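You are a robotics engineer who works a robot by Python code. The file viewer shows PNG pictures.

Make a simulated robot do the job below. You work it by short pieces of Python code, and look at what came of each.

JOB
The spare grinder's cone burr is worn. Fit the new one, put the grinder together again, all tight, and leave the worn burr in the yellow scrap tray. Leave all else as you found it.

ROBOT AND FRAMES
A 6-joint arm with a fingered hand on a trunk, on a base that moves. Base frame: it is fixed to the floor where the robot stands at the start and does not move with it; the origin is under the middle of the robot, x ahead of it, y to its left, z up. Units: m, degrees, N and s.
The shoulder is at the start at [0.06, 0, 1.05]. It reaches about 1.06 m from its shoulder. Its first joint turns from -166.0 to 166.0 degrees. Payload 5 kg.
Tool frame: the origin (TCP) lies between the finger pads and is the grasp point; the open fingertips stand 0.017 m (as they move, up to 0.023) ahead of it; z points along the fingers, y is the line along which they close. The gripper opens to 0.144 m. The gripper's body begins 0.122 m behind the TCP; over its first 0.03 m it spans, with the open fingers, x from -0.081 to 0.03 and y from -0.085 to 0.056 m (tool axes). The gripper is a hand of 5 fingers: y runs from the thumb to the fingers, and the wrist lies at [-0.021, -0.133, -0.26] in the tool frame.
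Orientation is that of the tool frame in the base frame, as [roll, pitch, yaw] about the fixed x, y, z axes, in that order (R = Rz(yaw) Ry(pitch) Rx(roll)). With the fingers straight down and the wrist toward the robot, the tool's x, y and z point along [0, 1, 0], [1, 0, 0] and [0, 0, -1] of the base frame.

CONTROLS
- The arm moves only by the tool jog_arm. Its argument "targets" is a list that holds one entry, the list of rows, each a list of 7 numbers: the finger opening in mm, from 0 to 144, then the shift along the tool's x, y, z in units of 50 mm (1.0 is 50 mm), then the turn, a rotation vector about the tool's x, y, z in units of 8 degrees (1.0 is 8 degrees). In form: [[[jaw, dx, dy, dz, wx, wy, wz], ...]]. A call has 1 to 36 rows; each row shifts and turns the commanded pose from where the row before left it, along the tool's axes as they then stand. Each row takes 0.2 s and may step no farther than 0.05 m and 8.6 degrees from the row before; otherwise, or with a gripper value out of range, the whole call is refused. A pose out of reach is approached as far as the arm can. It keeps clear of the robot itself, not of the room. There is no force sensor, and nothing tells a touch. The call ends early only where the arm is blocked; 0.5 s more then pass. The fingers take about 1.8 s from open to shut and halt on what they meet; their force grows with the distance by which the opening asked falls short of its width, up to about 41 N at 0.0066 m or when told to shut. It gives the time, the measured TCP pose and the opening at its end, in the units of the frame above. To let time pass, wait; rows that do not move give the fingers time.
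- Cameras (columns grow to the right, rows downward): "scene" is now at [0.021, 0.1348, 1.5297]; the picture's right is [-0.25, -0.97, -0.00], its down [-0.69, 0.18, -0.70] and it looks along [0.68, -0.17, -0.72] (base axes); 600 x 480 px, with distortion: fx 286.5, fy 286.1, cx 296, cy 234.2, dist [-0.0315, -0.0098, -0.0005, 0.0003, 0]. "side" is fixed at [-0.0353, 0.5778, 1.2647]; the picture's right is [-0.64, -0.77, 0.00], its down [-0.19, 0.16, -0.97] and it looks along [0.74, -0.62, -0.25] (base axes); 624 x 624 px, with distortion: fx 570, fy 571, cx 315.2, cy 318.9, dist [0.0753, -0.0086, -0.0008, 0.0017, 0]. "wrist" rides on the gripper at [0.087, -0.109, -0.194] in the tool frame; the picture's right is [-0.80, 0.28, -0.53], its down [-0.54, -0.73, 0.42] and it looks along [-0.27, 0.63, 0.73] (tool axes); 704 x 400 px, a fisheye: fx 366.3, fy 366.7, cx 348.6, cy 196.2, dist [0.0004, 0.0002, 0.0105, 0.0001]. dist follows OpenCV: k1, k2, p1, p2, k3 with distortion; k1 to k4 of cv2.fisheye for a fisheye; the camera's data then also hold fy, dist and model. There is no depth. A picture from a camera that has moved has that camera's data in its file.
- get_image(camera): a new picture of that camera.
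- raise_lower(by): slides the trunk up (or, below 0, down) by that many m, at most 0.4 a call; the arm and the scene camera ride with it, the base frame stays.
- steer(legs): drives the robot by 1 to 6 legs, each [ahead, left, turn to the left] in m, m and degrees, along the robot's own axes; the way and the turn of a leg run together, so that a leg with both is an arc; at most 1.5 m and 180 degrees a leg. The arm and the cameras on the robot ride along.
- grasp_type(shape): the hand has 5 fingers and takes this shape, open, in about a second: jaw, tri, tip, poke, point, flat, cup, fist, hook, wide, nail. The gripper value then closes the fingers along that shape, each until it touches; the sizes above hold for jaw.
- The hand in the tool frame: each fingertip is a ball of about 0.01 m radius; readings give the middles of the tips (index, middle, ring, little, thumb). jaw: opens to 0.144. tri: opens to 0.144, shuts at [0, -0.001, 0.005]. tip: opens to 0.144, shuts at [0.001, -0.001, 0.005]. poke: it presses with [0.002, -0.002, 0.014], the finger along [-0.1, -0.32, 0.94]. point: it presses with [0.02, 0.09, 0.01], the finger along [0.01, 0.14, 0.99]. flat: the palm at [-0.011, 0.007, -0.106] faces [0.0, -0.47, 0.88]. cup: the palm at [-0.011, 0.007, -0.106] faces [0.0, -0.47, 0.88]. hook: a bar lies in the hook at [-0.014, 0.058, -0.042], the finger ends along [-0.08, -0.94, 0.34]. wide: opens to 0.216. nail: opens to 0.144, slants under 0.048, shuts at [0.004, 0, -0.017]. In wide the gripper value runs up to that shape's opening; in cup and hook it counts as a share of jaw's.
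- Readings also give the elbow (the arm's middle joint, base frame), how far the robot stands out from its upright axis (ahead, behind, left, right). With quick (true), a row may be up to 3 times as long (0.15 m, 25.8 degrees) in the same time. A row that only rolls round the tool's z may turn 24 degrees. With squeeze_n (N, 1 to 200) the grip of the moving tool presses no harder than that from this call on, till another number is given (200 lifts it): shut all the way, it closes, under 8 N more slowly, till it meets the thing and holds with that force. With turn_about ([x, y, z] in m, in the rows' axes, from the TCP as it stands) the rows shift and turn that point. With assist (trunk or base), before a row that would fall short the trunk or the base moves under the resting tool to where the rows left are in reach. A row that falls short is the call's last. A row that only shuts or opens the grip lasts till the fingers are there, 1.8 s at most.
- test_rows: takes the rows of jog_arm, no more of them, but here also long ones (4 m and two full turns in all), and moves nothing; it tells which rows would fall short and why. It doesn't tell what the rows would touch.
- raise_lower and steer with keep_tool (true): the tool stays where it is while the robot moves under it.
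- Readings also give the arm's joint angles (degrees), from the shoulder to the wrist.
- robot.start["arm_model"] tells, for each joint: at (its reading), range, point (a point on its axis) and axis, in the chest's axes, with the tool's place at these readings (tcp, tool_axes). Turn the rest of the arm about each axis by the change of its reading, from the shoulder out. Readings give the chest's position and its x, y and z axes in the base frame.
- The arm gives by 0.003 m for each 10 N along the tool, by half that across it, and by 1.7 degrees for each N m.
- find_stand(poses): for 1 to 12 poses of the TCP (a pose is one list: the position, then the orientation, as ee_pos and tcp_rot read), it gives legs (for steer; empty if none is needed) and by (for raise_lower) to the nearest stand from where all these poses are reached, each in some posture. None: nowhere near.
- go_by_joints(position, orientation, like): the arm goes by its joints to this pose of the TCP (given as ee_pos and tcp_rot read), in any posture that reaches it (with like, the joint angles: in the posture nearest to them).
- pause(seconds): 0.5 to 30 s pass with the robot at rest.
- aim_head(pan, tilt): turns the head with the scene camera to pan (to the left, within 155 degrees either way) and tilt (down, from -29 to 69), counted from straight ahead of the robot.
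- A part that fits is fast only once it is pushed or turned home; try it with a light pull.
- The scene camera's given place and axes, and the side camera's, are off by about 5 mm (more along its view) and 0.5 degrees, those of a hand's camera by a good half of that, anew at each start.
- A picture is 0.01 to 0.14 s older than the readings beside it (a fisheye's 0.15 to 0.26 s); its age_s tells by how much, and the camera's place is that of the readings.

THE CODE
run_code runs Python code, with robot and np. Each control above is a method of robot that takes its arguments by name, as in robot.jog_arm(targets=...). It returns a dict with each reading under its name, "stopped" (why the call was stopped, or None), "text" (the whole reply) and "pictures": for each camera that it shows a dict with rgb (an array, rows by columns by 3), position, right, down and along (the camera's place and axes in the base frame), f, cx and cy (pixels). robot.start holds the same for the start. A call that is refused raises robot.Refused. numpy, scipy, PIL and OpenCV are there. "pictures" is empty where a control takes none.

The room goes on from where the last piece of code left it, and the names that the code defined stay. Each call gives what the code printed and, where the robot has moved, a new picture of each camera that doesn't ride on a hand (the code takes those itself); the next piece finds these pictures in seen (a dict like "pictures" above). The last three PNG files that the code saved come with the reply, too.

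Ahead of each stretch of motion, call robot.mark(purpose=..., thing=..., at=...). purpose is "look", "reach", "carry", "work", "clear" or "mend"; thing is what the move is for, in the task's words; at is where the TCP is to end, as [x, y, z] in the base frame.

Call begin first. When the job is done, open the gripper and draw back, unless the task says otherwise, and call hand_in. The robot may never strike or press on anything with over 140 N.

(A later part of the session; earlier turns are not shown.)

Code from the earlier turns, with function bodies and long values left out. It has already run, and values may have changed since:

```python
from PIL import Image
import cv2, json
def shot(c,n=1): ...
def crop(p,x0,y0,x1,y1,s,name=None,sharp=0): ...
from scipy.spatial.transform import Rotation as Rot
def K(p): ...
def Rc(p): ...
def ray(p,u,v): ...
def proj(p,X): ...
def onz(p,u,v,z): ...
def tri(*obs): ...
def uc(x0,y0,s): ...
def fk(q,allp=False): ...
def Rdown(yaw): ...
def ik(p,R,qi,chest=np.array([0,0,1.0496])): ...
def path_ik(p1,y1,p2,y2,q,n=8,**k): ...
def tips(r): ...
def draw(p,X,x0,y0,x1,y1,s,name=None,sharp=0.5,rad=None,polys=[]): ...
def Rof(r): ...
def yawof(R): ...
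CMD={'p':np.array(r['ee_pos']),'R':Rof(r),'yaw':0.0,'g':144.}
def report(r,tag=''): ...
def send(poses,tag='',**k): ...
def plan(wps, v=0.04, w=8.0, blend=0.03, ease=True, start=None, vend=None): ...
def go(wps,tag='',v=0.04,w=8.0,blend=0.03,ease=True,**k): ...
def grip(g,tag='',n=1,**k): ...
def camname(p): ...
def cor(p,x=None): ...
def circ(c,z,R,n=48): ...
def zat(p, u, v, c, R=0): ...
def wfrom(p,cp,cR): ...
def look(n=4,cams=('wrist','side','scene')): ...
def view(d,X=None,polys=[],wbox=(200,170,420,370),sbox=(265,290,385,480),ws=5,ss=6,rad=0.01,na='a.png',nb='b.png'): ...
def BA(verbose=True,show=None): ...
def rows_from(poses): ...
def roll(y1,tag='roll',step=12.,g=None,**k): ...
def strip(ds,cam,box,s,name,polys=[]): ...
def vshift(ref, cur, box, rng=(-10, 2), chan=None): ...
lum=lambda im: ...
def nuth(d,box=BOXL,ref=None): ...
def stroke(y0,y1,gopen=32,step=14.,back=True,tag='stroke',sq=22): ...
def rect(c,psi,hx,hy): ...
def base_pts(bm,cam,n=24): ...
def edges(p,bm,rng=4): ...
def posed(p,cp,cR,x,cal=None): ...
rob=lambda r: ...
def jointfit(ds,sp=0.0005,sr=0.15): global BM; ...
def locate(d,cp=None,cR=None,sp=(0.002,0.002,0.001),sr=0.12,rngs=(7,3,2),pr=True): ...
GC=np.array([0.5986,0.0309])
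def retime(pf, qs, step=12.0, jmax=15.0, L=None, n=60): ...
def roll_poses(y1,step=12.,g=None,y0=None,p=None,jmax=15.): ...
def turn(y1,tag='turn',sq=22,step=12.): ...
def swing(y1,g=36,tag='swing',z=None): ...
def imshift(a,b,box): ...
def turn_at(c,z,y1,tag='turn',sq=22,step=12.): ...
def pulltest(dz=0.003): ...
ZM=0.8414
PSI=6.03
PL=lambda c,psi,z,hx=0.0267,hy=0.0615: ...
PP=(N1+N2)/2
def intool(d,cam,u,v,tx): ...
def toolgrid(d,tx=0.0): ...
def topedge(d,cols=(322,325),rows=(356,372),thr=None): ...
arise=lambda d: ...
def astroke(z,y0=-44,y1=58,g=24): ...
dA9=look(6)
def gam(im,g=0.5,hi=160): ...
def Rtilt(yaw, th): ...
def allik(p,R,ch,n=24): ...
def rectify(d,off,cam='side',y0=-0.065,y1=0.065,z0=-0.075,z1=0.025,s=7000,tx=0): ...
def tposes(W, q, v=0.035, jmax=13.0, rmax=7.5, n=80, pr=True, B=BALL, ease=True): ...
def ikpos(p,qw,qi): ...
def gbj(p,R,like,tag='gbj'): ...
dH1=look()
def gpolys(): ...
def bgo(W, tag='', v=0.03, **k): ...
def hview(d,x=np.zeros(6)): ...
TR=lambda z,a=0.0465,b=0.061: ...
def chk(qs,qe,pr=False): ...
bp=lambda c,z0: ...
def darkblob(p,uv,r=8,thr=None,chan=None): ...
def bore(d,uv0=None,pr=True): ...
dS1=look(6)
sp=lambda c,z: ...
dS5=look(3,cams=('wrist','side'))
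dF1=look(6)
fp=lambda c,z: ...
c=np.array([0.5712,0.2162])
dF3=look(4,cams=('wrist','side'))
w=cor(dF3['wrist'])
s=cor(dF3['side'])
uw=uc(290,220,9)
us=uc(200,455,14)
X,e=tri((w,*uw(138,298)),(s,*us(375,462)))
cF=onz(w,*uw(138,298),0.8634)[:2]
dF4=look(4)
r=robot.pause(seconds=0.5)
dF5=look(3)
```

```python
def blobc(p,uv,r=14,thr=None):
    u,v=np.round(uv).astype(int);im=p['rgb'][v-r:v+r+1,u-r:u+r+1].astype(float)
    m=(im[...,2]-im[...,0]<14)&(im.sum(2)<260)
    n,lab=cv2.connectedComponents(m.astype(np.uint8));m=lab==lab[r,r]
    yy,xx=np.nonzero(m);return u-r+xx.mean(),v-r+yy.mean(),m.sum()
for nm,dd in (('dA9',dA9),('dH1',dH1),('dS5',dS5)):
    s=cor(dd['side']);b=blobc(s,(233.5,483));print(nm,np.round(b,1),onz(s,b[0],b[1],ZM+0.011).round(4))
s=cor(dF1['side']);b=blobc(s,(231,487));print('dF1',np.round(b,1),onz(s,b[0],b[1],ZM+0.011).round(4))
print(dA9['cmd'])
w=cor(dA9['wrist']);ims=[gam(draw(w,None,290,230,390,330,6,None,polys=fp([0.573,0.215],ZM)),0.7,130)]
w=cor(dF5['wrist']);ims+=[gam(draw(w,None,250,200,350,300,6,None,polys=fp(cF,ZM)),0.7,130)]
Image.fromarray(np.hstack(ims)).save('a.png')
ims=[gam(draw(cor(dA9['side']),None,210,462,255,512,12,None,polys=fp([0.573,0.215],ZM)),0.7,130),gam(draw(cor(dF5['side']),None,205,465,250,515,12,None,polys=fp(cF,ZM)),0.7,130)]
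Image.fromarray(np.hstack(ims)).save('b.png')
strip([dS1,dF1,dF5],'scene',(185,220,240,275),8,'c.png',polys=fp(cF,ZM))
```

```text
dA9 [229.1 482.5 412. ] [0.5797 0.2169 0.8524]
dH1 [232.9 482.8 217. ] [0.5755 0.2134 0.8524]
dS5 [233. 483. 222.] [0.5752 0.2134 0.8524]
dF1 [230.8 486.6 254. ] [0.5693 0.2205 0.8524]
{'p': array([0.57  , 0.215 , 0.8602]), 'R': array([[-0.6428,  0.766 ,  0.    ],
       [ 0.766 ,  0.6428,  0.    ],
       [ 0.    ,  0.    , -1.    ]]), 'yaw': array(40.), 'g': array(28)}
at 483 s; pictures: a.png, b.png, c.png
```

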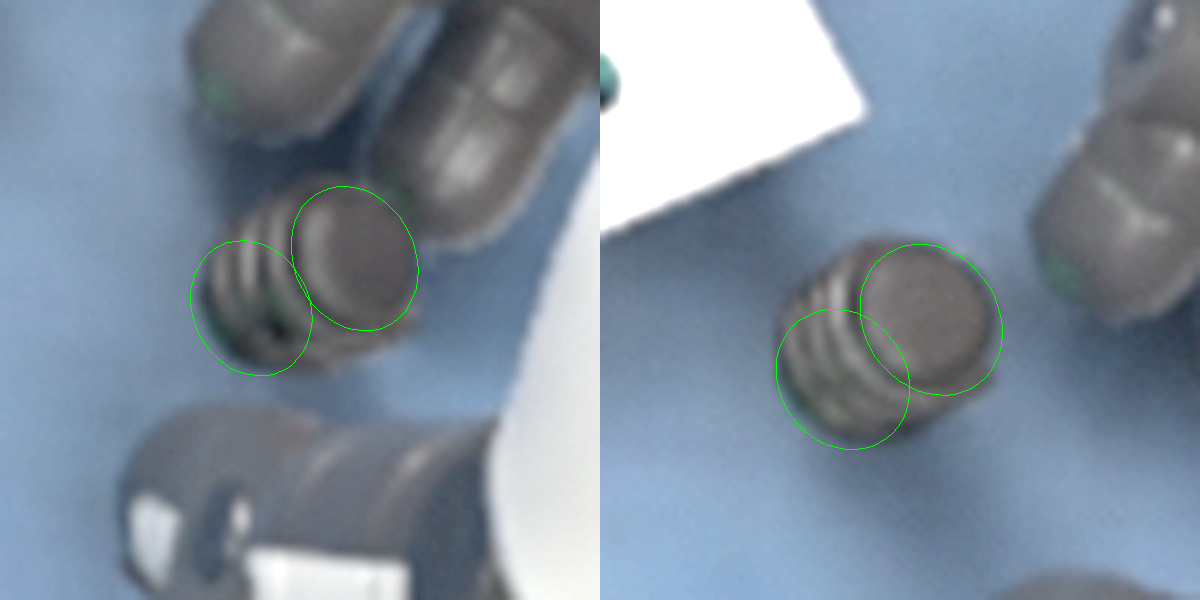

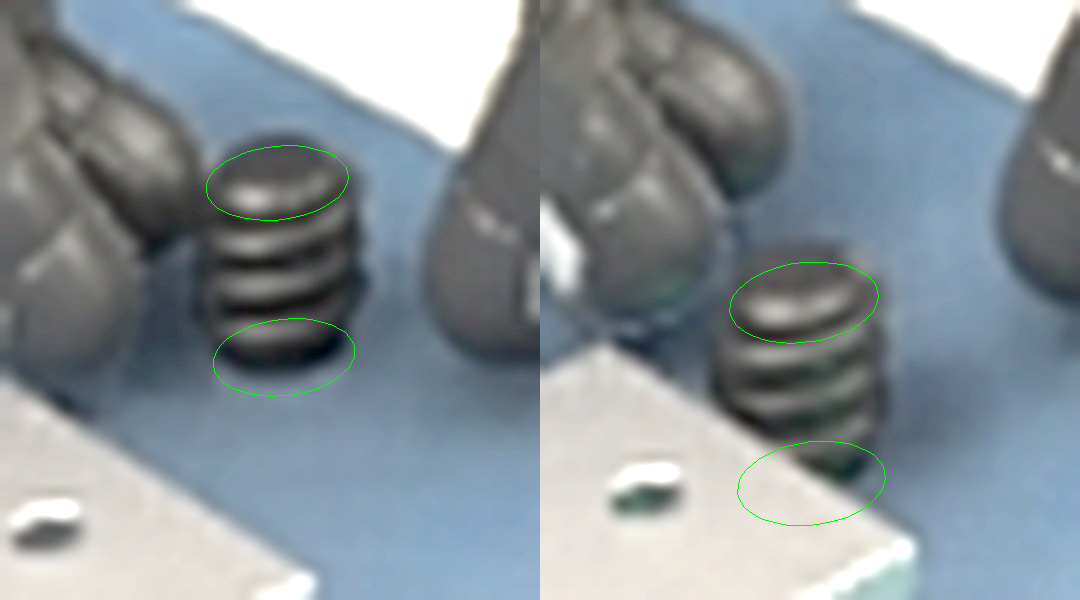

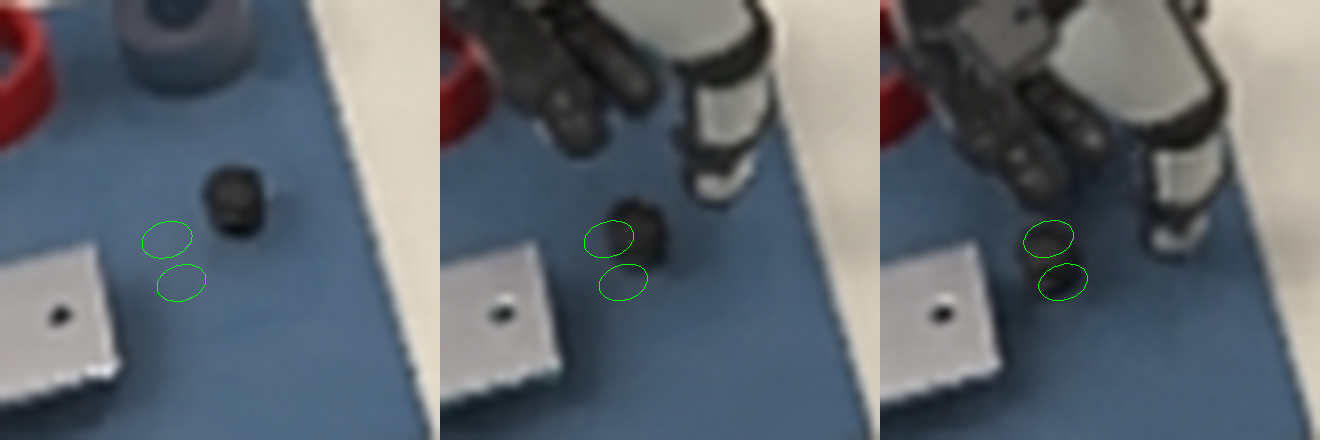

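```python
w=cor(dF5['wrist']);cF=onz(w,*uc(250,200,6)(325,315),0.8634)[:2];print(cF)
u5=uc(170,120,5);w3=cor(dF3['wrist']);print('plate corners',onz(w3,*u5(626,498),0.862).round(4),onz(w3,*u5(252,668),0.862).round(4))
XY=lambda y:(np.array([-np.sin(np.radians(y)),np.cos(np.radians(y))]),np.array([np.cos(np.radians(y)),np.sin(np.radians(y))]))
tgt=cF+np.array([0.0005,-0.0015])
rel=CMD['p'][:2]-tgt;a0,b0=rel@XY(40)[0],rel@XY(40)[1];print(a0,b0)
poses=[]
for t,k in ((0.05,0.03),(0.17,0.1),(0.32,0.22),(0.48,0.38),(0.64,0.56),(0.79,0.74),(0.91,0.89),(0.98,0.97),(1,1)):
    y=40-45*t;X_,Y_=XY(y);p=tgt+(1-k)*(a0*X_+b0*Y_)
    poses.append((np.r_[p,0.8602+0.003*min(1,4*t,4*(1-k))],Rdown(y),28))
robot.mark(purpose='mend',thing='black feed screw (it slid on the mat)',at=[*tgt,0.8602])
send(poses,'round');CMD['yaw']=-5
dF6=look(3,cams=('wrist','side'))
draw(cor(dF6['wrist']),dF6['tips'][[0,1,4]],260,200,400,340,7,'a.png',polys=fp(tgt,ZM),rad=0.0087);
draw(cor(dF6['side']),None,190,455,265,520,12,'b.png');
```

```text
[0.5501 0.2387]
plate corners [0.5548 0.2602 0.862 ] [0.5008 0.2541 0.862 ]
-0.02937153555411522 0.0022894200104484697
round t 485.7 pos [0.5519, 0.2368, 0.8618] yaw -4.8 err mm [ 1.3 -0.4  1.6] deg [0.2 0.1 0.2] w 27.8 tips [[11.9, 24.1, 6.0], [-12.6, 24.1, 4.5], [0.2, -24.6, 3.6]] q [-32.1, 1.8, 0.0, 119.4, -49.9, 39.8, 55.2]
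at 486 s; pictures: scene, side, a.png, b.png
```

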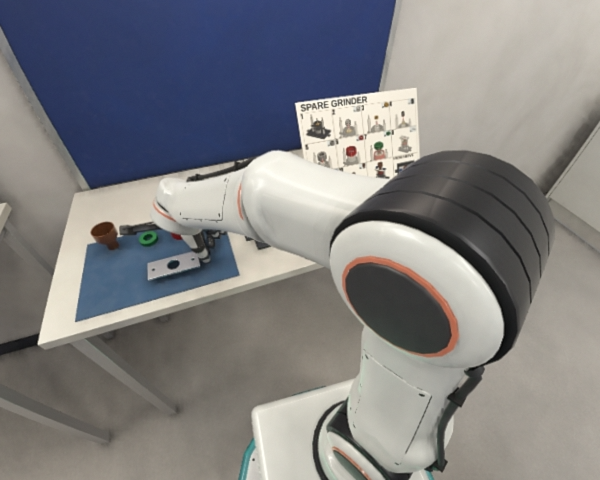

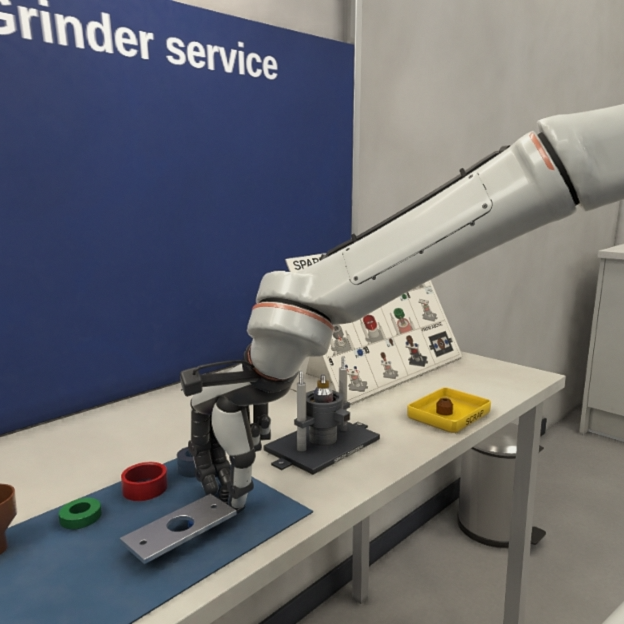

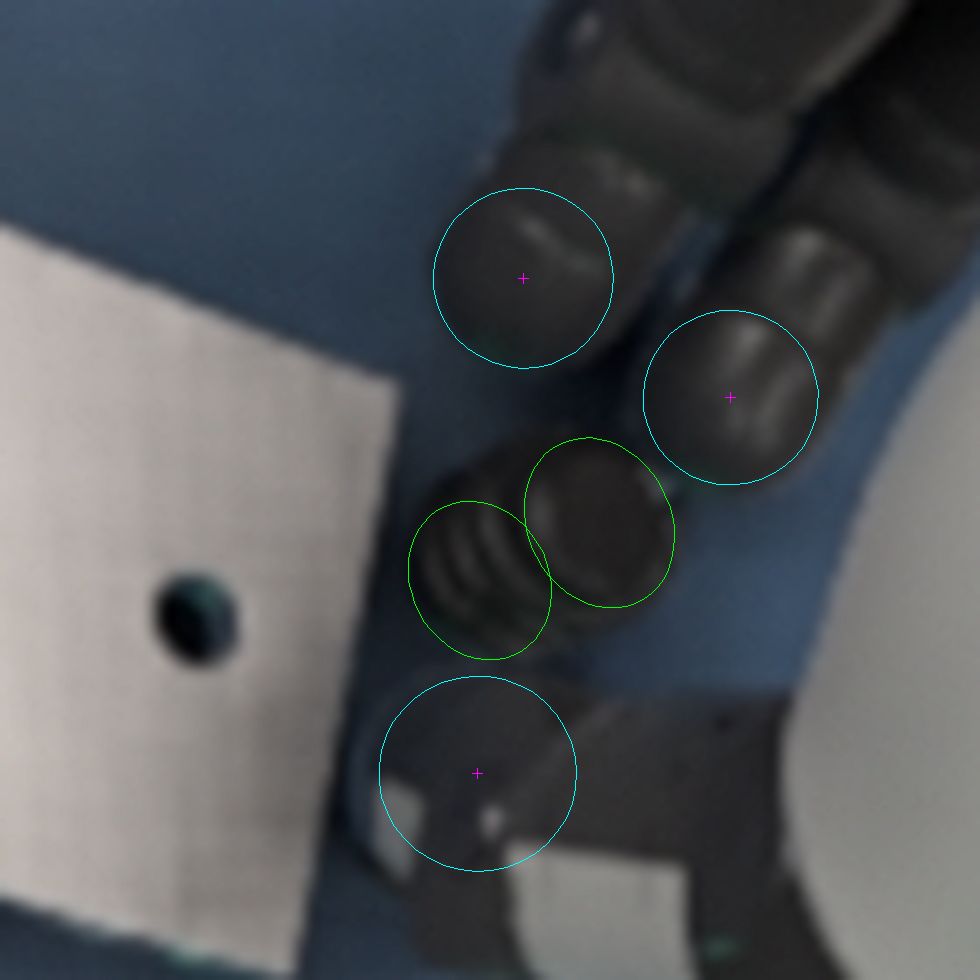

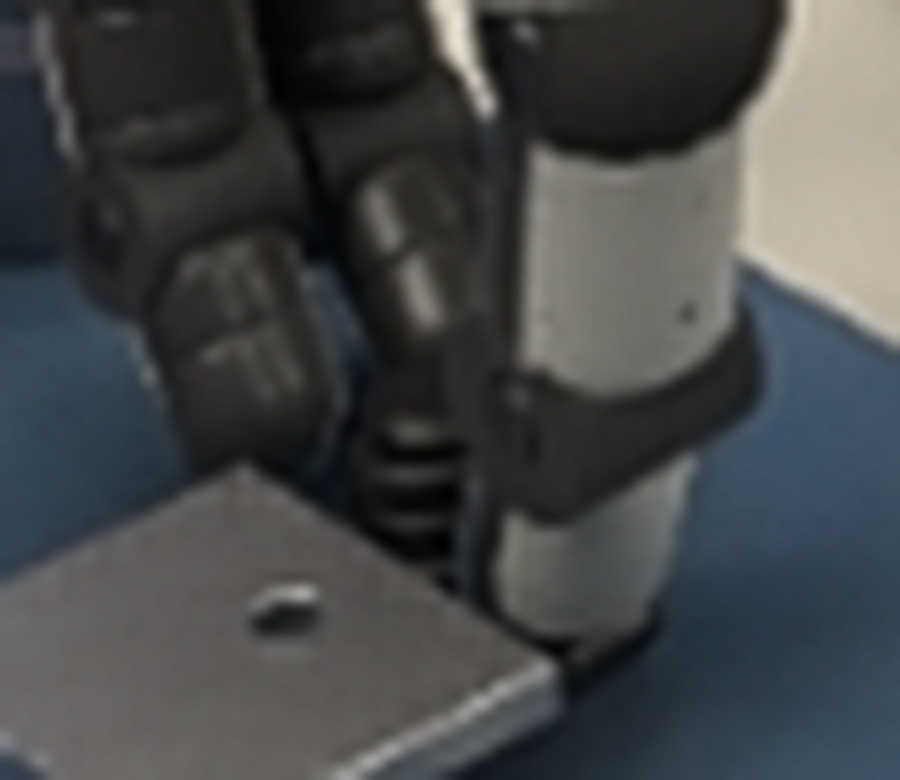

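```python
robot.mark(purpose='carry',thing='black feed screw',at=[*GC,0.970])
grip(0,'shut',squeeze_n=16)
dF7=look(2,cams=('wrist',))
c3=GC+np.array([0.0,-0.0005])
go([(np.r_[tgt,0.90],-5,0),(np.r_[tgt+[0.005,-0.02],1.0],12,0),(np.r_[GC+[-0.005,0.04],1.035],45,0),(np.r_[c3,1.025],56,0),(np.r_[c3,0.981],56,0)],'carry',v=0.028,w=7,blend=0.025)
dF8=look(6,cams=('wrist','side'))
x=locate(dF8)
w=posed(dF8['wrist'],CMD['p'],CMD['R'],x);s=cor(dF8['side'])
P_=fp(GC,0.963)+[circ(GC,0.9586,0.004)]
Image.fromarray(np.hstack([gam(draw(cor(dF7['wrist']),None,300,240,380,320,8,None),0.7,150),gam(draw(w,None,300,240,380,320,8,None,polys=P_),0.7,150)])).save('a.png')
Image.fromarray(gam(draw(s,None,302,345,344,400,20,None,polys=P_),0.6,200)).save('b.png')
```

```text
shut t 487.2 pos [0.5518, 0.2368, 0.8619] yaw -4.8 err mm [ 1.2 -0.4  1.7] deg [0.1 0.1 0.2] w 11.8 tips [[13.1, 16.4, 6.3], [-12.0, 14.4, 5.0], [-0.2, -15.5, 4.5]] q [-32.1, 1.8, 0.0, 119.4, -49.9, 39.8, 55.3] 
carry t 490.9 pos [0.6024, 0.0304, 0.9829] yaw 56.0 err mm [3.8 0.  1.9] deg [ 0.  -0.1  0. ] w 11.1 tips [[12.7, 16.5, 5.4], [-12.0, 14.4, 5.0], [-0.4, -14.5, 5.0]] q [11.0, 7.2, 0.0, 95.6, 15.3, 78.0, -101.2] 
loc off mm [ 1.3  1.2 -0.4] deg [ 0.01 -0.03 -0.01] sides [ 5 10 13 23] med px 0.22 sd [0.3 0.3 0.4]
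at 491 s; pictures: scene, side, a.png, b.png
```

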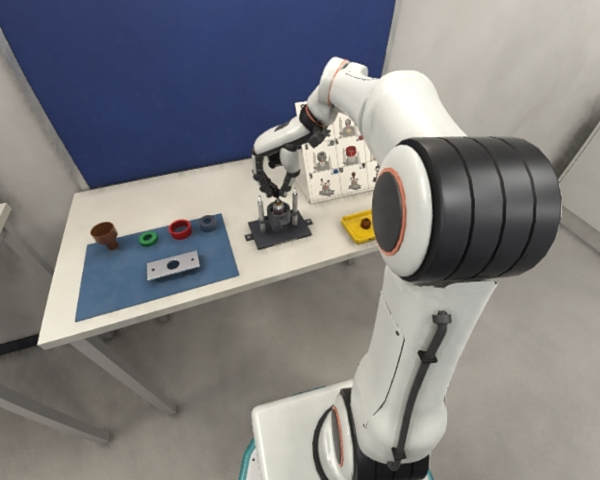

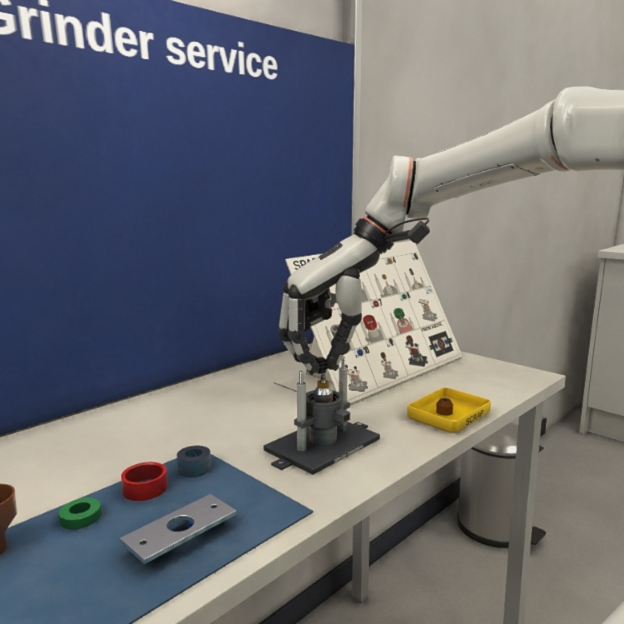

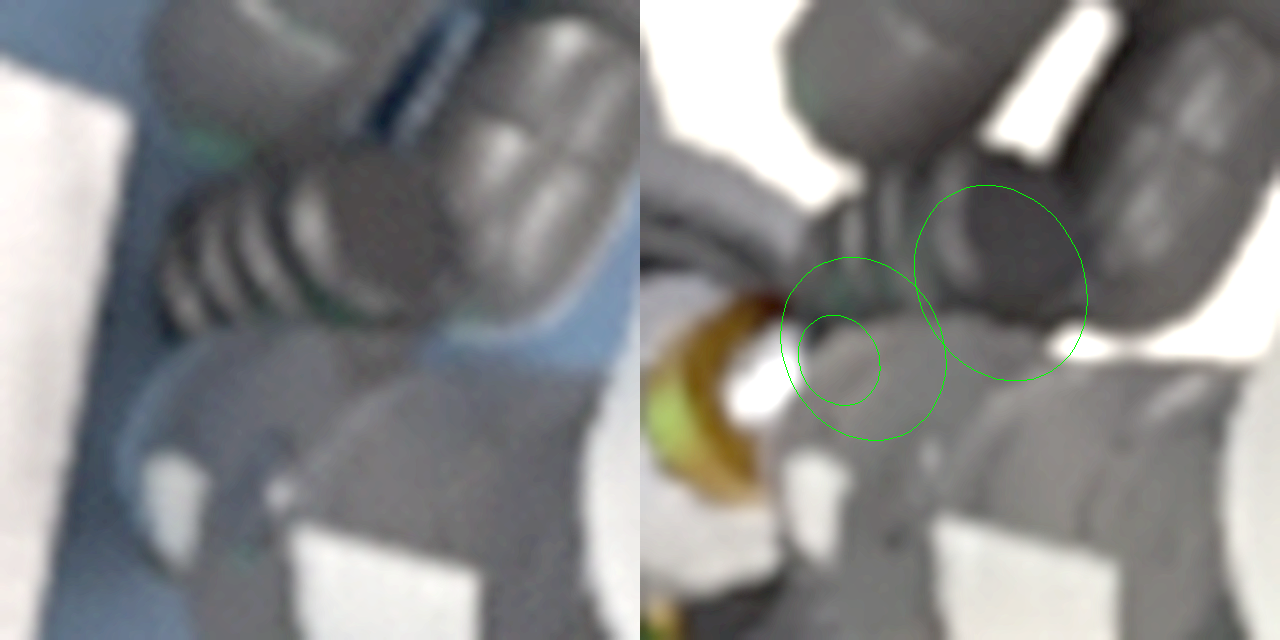

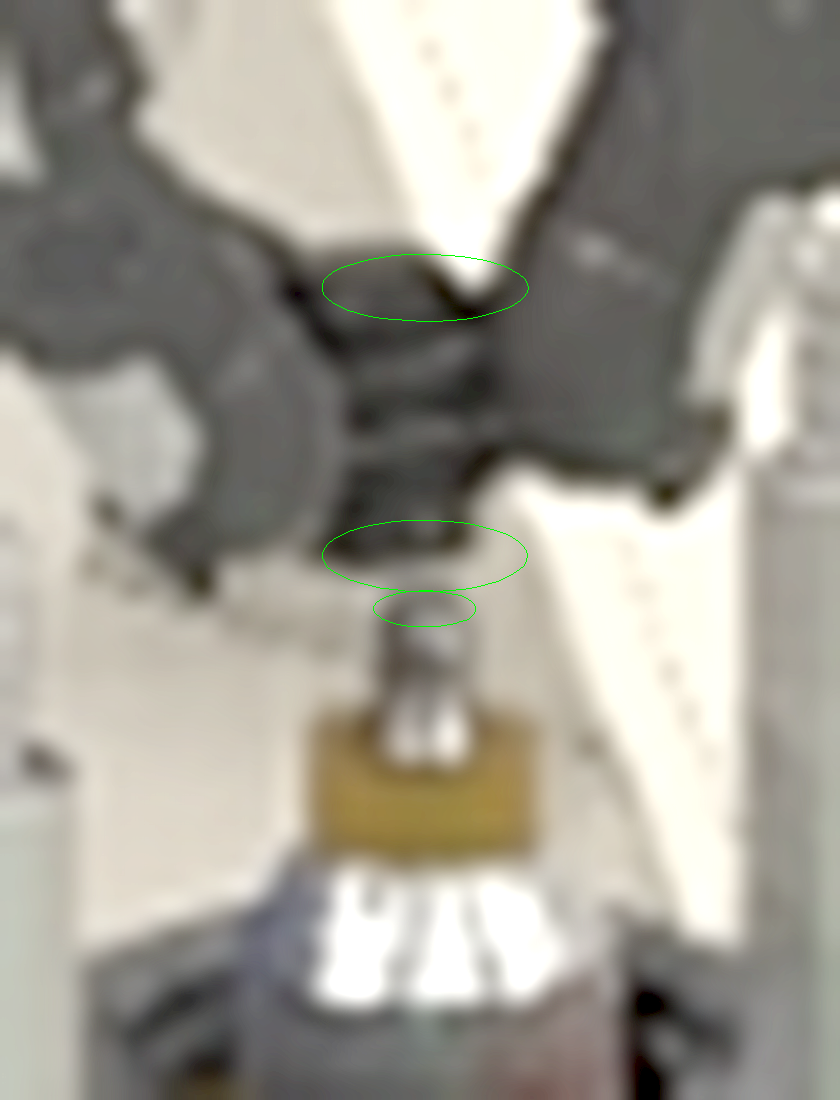

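```python
dF8=look(16,cams=('wrist','side'))
x=locate(dF8)
w=posed(dF8['wrist'],CMD['p'],CMD['R'],x);s=cor(dF8['side'])
uw=uc(300,240,8);us=uc(302,345,20)
X,e=tri((w,*uw(380,240)),(s,*us(380,275)));print(X,e,(X[:2]-GC)*1000)
cs=X[:2];zt=X[2]
def scr(c,zt,c0=None):
    c0=c if c0 is None else c0
    m=lambda t:np.array(c0)*(1-t)+np.array(c)*t
    return [circ(c,zt,0.007),circ(c0,zt-0.022,0.007),circ(m(0.5),zt-0.011,0.0093)]
Image.fromarray(gam(draw(w,None,310,245,370,305,16,None,polys=scr(cs,zt)),0.6,130)).save('a.png')
Image.fromarray(np.hstack([gam(draw(s,None,308,352,338,382,24,None,polys=pl),0.6,170) for pl in ([],scr(cs,zt))])).save('b.png')
w9=cor(dA9['wrist']);s9=cor(dA9['side'])
X9,e=tri((w9,*uc(290,230,6)(360,255)),(s9,*uc(210,462,12)(283,172)));print(X9,e)
Image.fromarray(np.hstack([gam(draw(w9,None,315,248,375,308,12,None,polys=scr(X9[:2],X9[2])),0.6,130),gam(draw(s9,None,215,465,251,501,20,None,polys=scr(X9[:2],X9[2])),0.6,130)])).save('c.png')
```

```text
loc off mm [ 1.3  1.1 -0.4] deg [ 0.01 -0.03 -0.01] sides [ 5 10 14 23] med px 0.22 sd [0.3 0.3 0.4]
[0.6004 0.0339 0.9862] [array([ 0., -0.]), array([0., 0.])] [1.7697 2.9928]
[0.5722 0.2149 0.8651] [array([-0.2,  0.3]), array([-0.2, -0.1])]
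at 491 s; pictures: a.png, b.png, c.png
```

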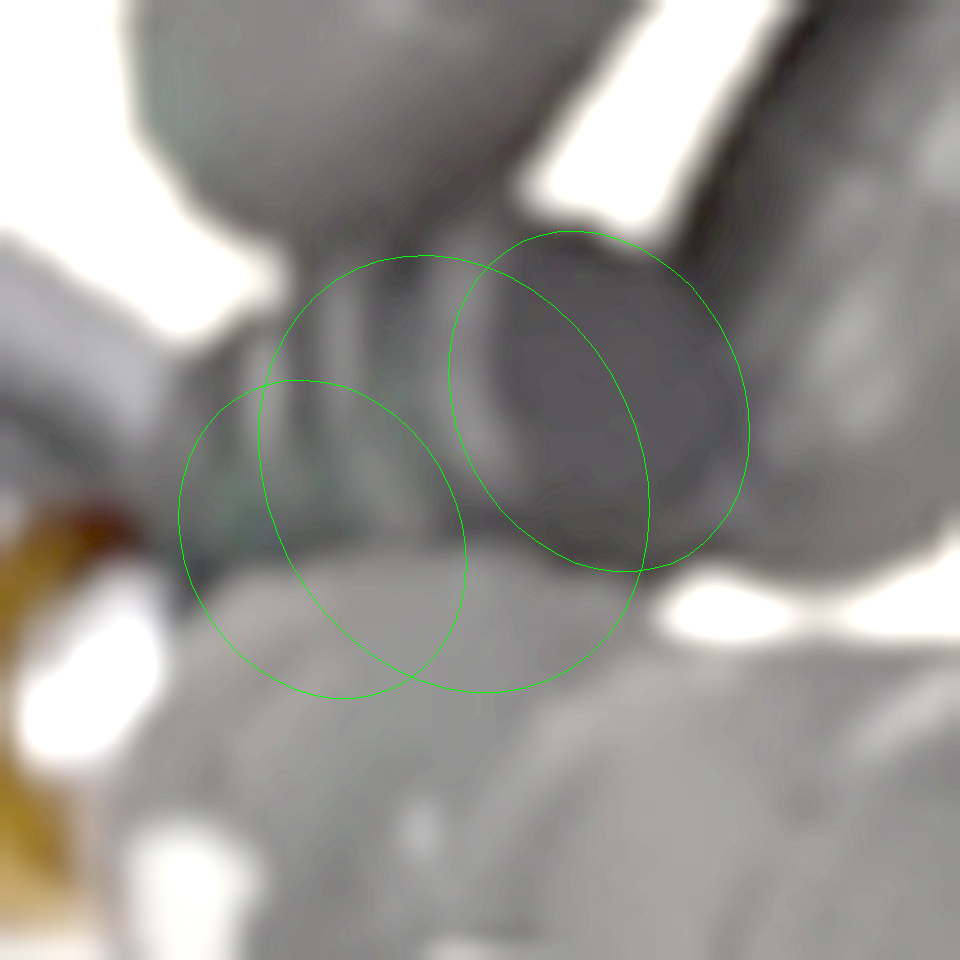

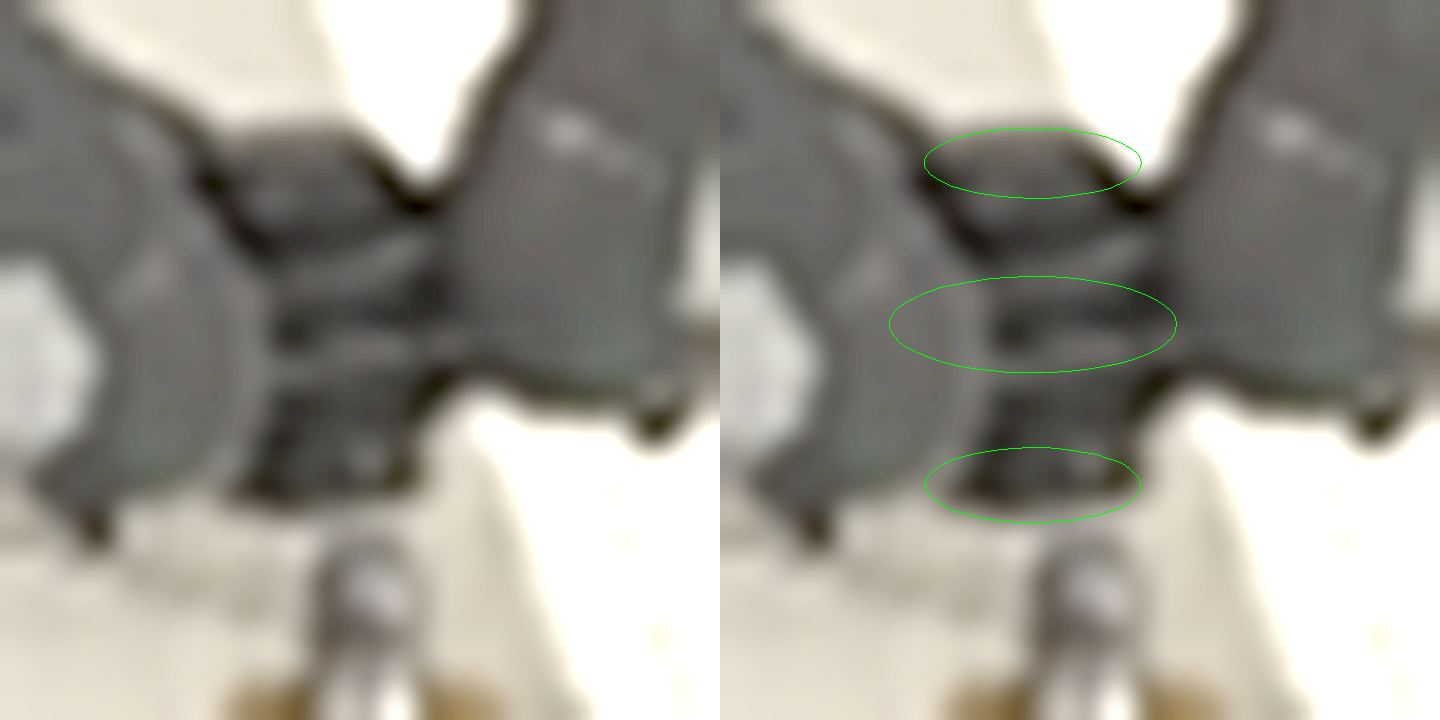

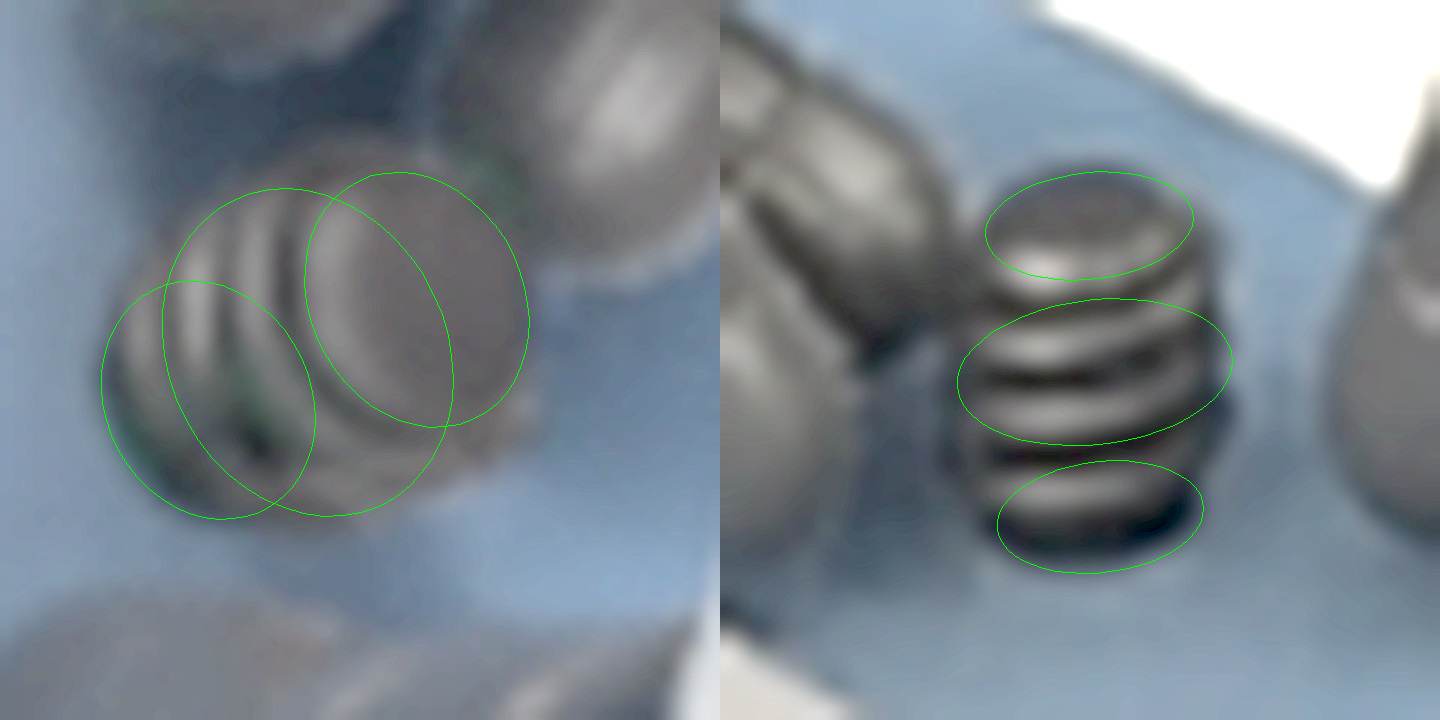

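```python
tS=(Rot.from_rotvec(x[3:]).as_matrix()@CMD['R']).T@(X-CMD['p']-x[:3]);print(tS*1000)
c3=c3+np.array([-0.0016,-0.0033])
go([(np.r_[c3,0.978],56,0)],'align',v=0.003,ease=False)
dF9=look(12,cams=('wrist','side'))
x=locate(dF9)
w=posed(dF9['wrist'],CMD['p'],CMD['R'],x);s=cor(dF9['side'])
Xt=CMD['p']+x[:3]+Rot.from_rotvec(x[3:]).as_matrix()@CMD['R']@tS;print((Xt[:2]-GC)*1000,Xt[2])
Image.fromarray(gam(draw(w,None,300,245,370,315,14,None,polys=scr(GC,Xt[2])),0.6,130)).save('a.png')
Image.fromarray(np.hstack([gam(draw(s,None,308,352,338,387,24,None,polys=pl),0.6,170) for pl in ([],scr(GC,Xt[2]))])).save('b.png')
```

```text
[ 0.9425  2.1975 -5.5446]
align t 491.6 pos [0.6011, 0.0257, 0.979] yaw 56.0 err mm [ 4.1 -1.4  1. ] deg [ 0.  -0.1  0. ] w 11.1 tips [[12.7, 16.5, 5.4], [-12.0, 14.4, 5.0], [-0.4, -14.5, 5.0]] q [11.4, 7.1, 0.0, 96.2, 15.6, 77.7, -101.8] 
loc off mm [ 1.9  1.7 -0.4] deg [ 0.02 -0.03 -0.01] sides [ 4  8 14 23] med px 0.20 sd [0.3 0.3 0.5]
[0.7534 0.2667] 0.9831895241061157
at 492 s; pictures: scene, side, a.png, b.png
```

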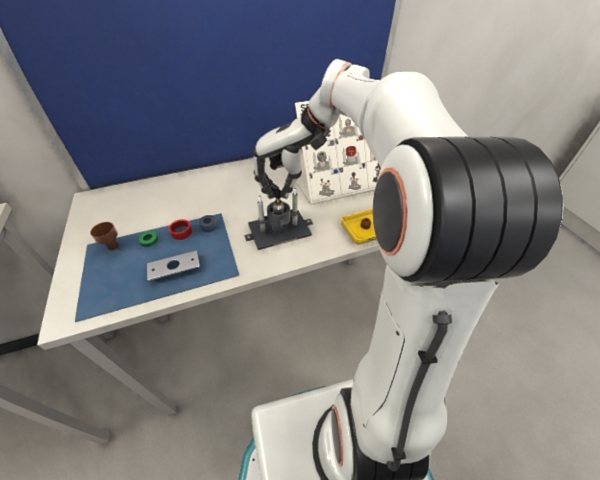

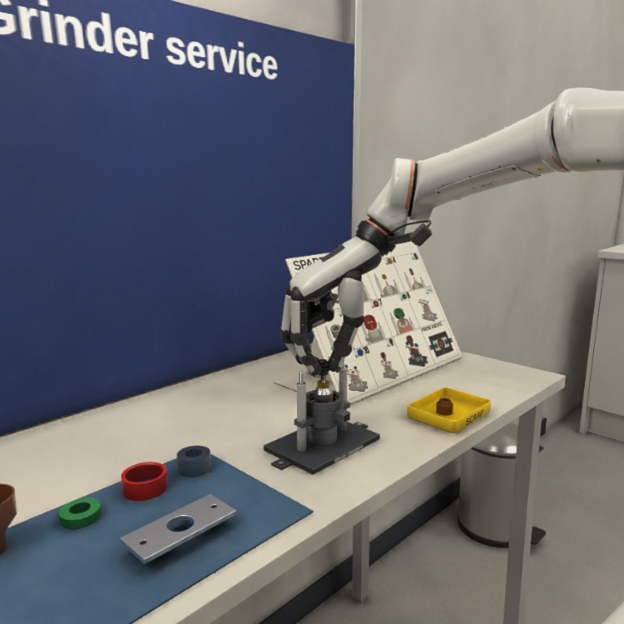

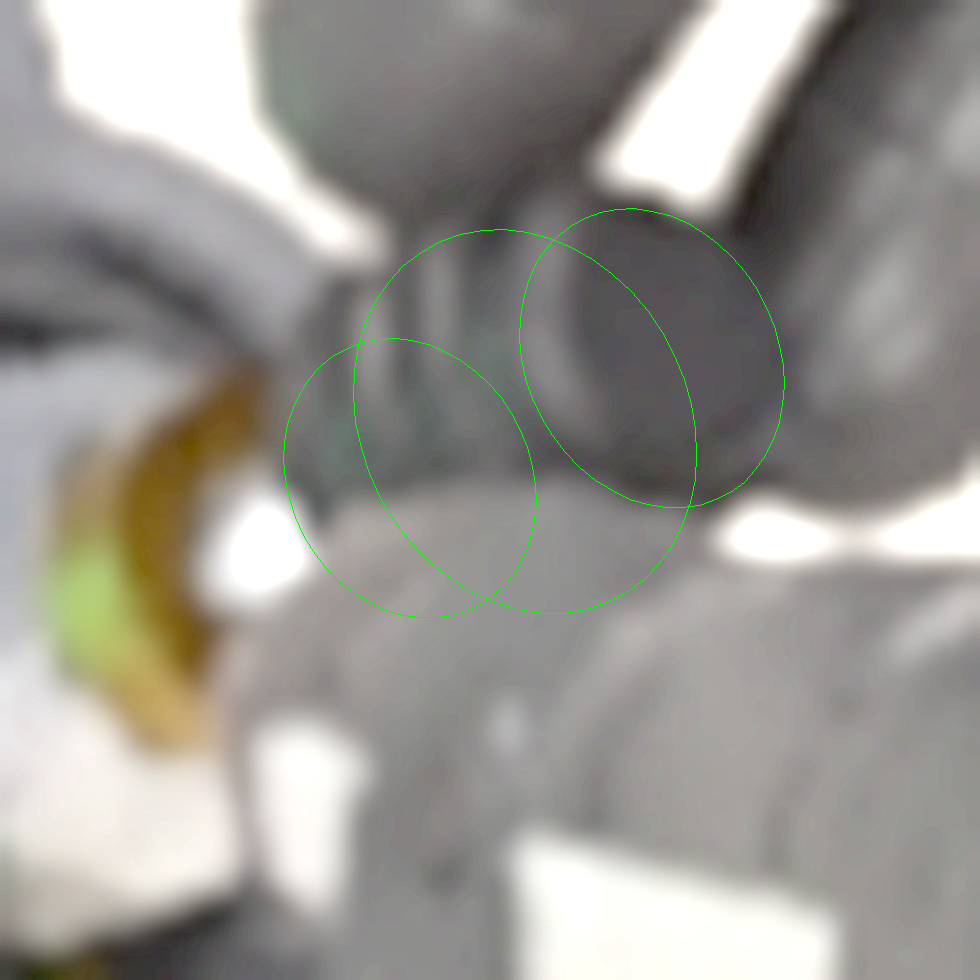

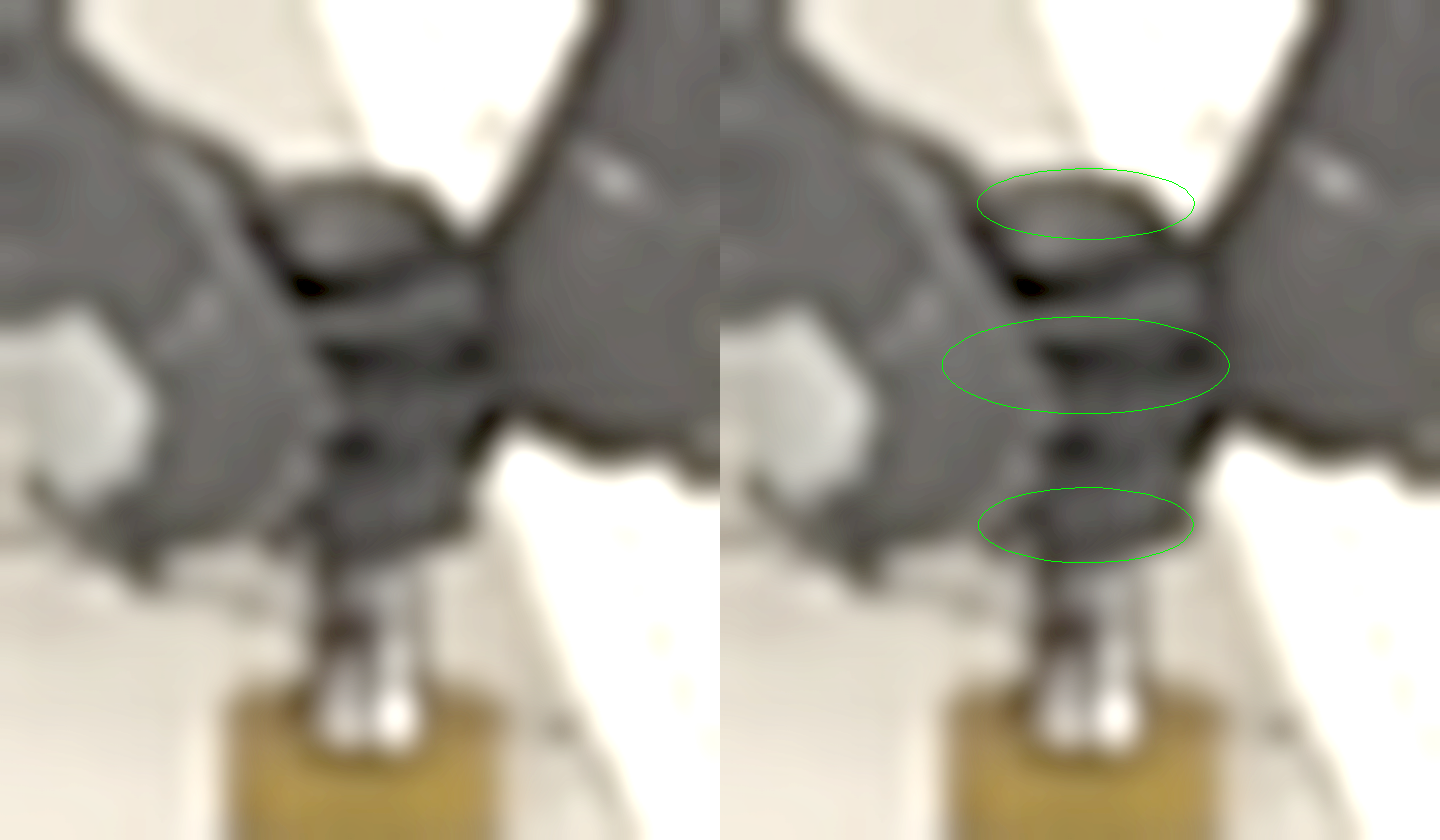

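```python
c3=c3+np.array([0.0002,-0.0004])
go([(np.r_[c3,0.9715],56,0)],'enter',v=0.002,ease=False)
dF10=look(10,cams=('wrist','side'))
def fview(d,prev):
    x=locate(d)
    w=posed(d['wrist'],d['cmd']['p'],d['cmd']['R'],x)
    Xt=d['cmd']['p']+x[:3]+Rot.from_rotvec(x[3:]).as_matrix()@d['cmd']['R']@tS;print('top if unmoved in hand',((Xt[:2]-GC)*1000).round(1),Xt[2].round(4))
    Image.fromarray(np.hstack([gam(crop(q['wrist'],305,245,375,315,10,None,0.5),0.6,130) for q in (prev,d)])).save('a.png')
    Image.fromarray(np.hstack([gam(draw(cor(q['side']),None,308,352,338,392,24,None,polys=pl),0.6,170) for q,pl in ((prev,[]),(d,scr(GC,Xt[2])))])).save('b.png')
fview(dF10,dF9)
```

```text
enter t 492.6 pos [0.6003, 0.0255, 0.9728] yaw 56.0 err mm [ 3.1 -1.2  1.3] deg [ 0.  -0.1  0. ] w 11.1 tips [[12.7, 16.5, 5.4], [-12.0, 14.4, 5.0], [-0.4, -14.5, 5.0]] q [11.5, 7.2, 0.0, 96.9, 16.1, 77.0, -102.2] 
loc off mm [1.  0.9 1.4] deg [ 0.03 -0.05 -0.05] sides [ 7  8 14 23] med px 0.19 sd [0.3 0.3 0.4]
top if unmoved in hand [ 0.1 -1. ] 0.9784
at 493 s; pictures: scene, side, a.png, b.png
```

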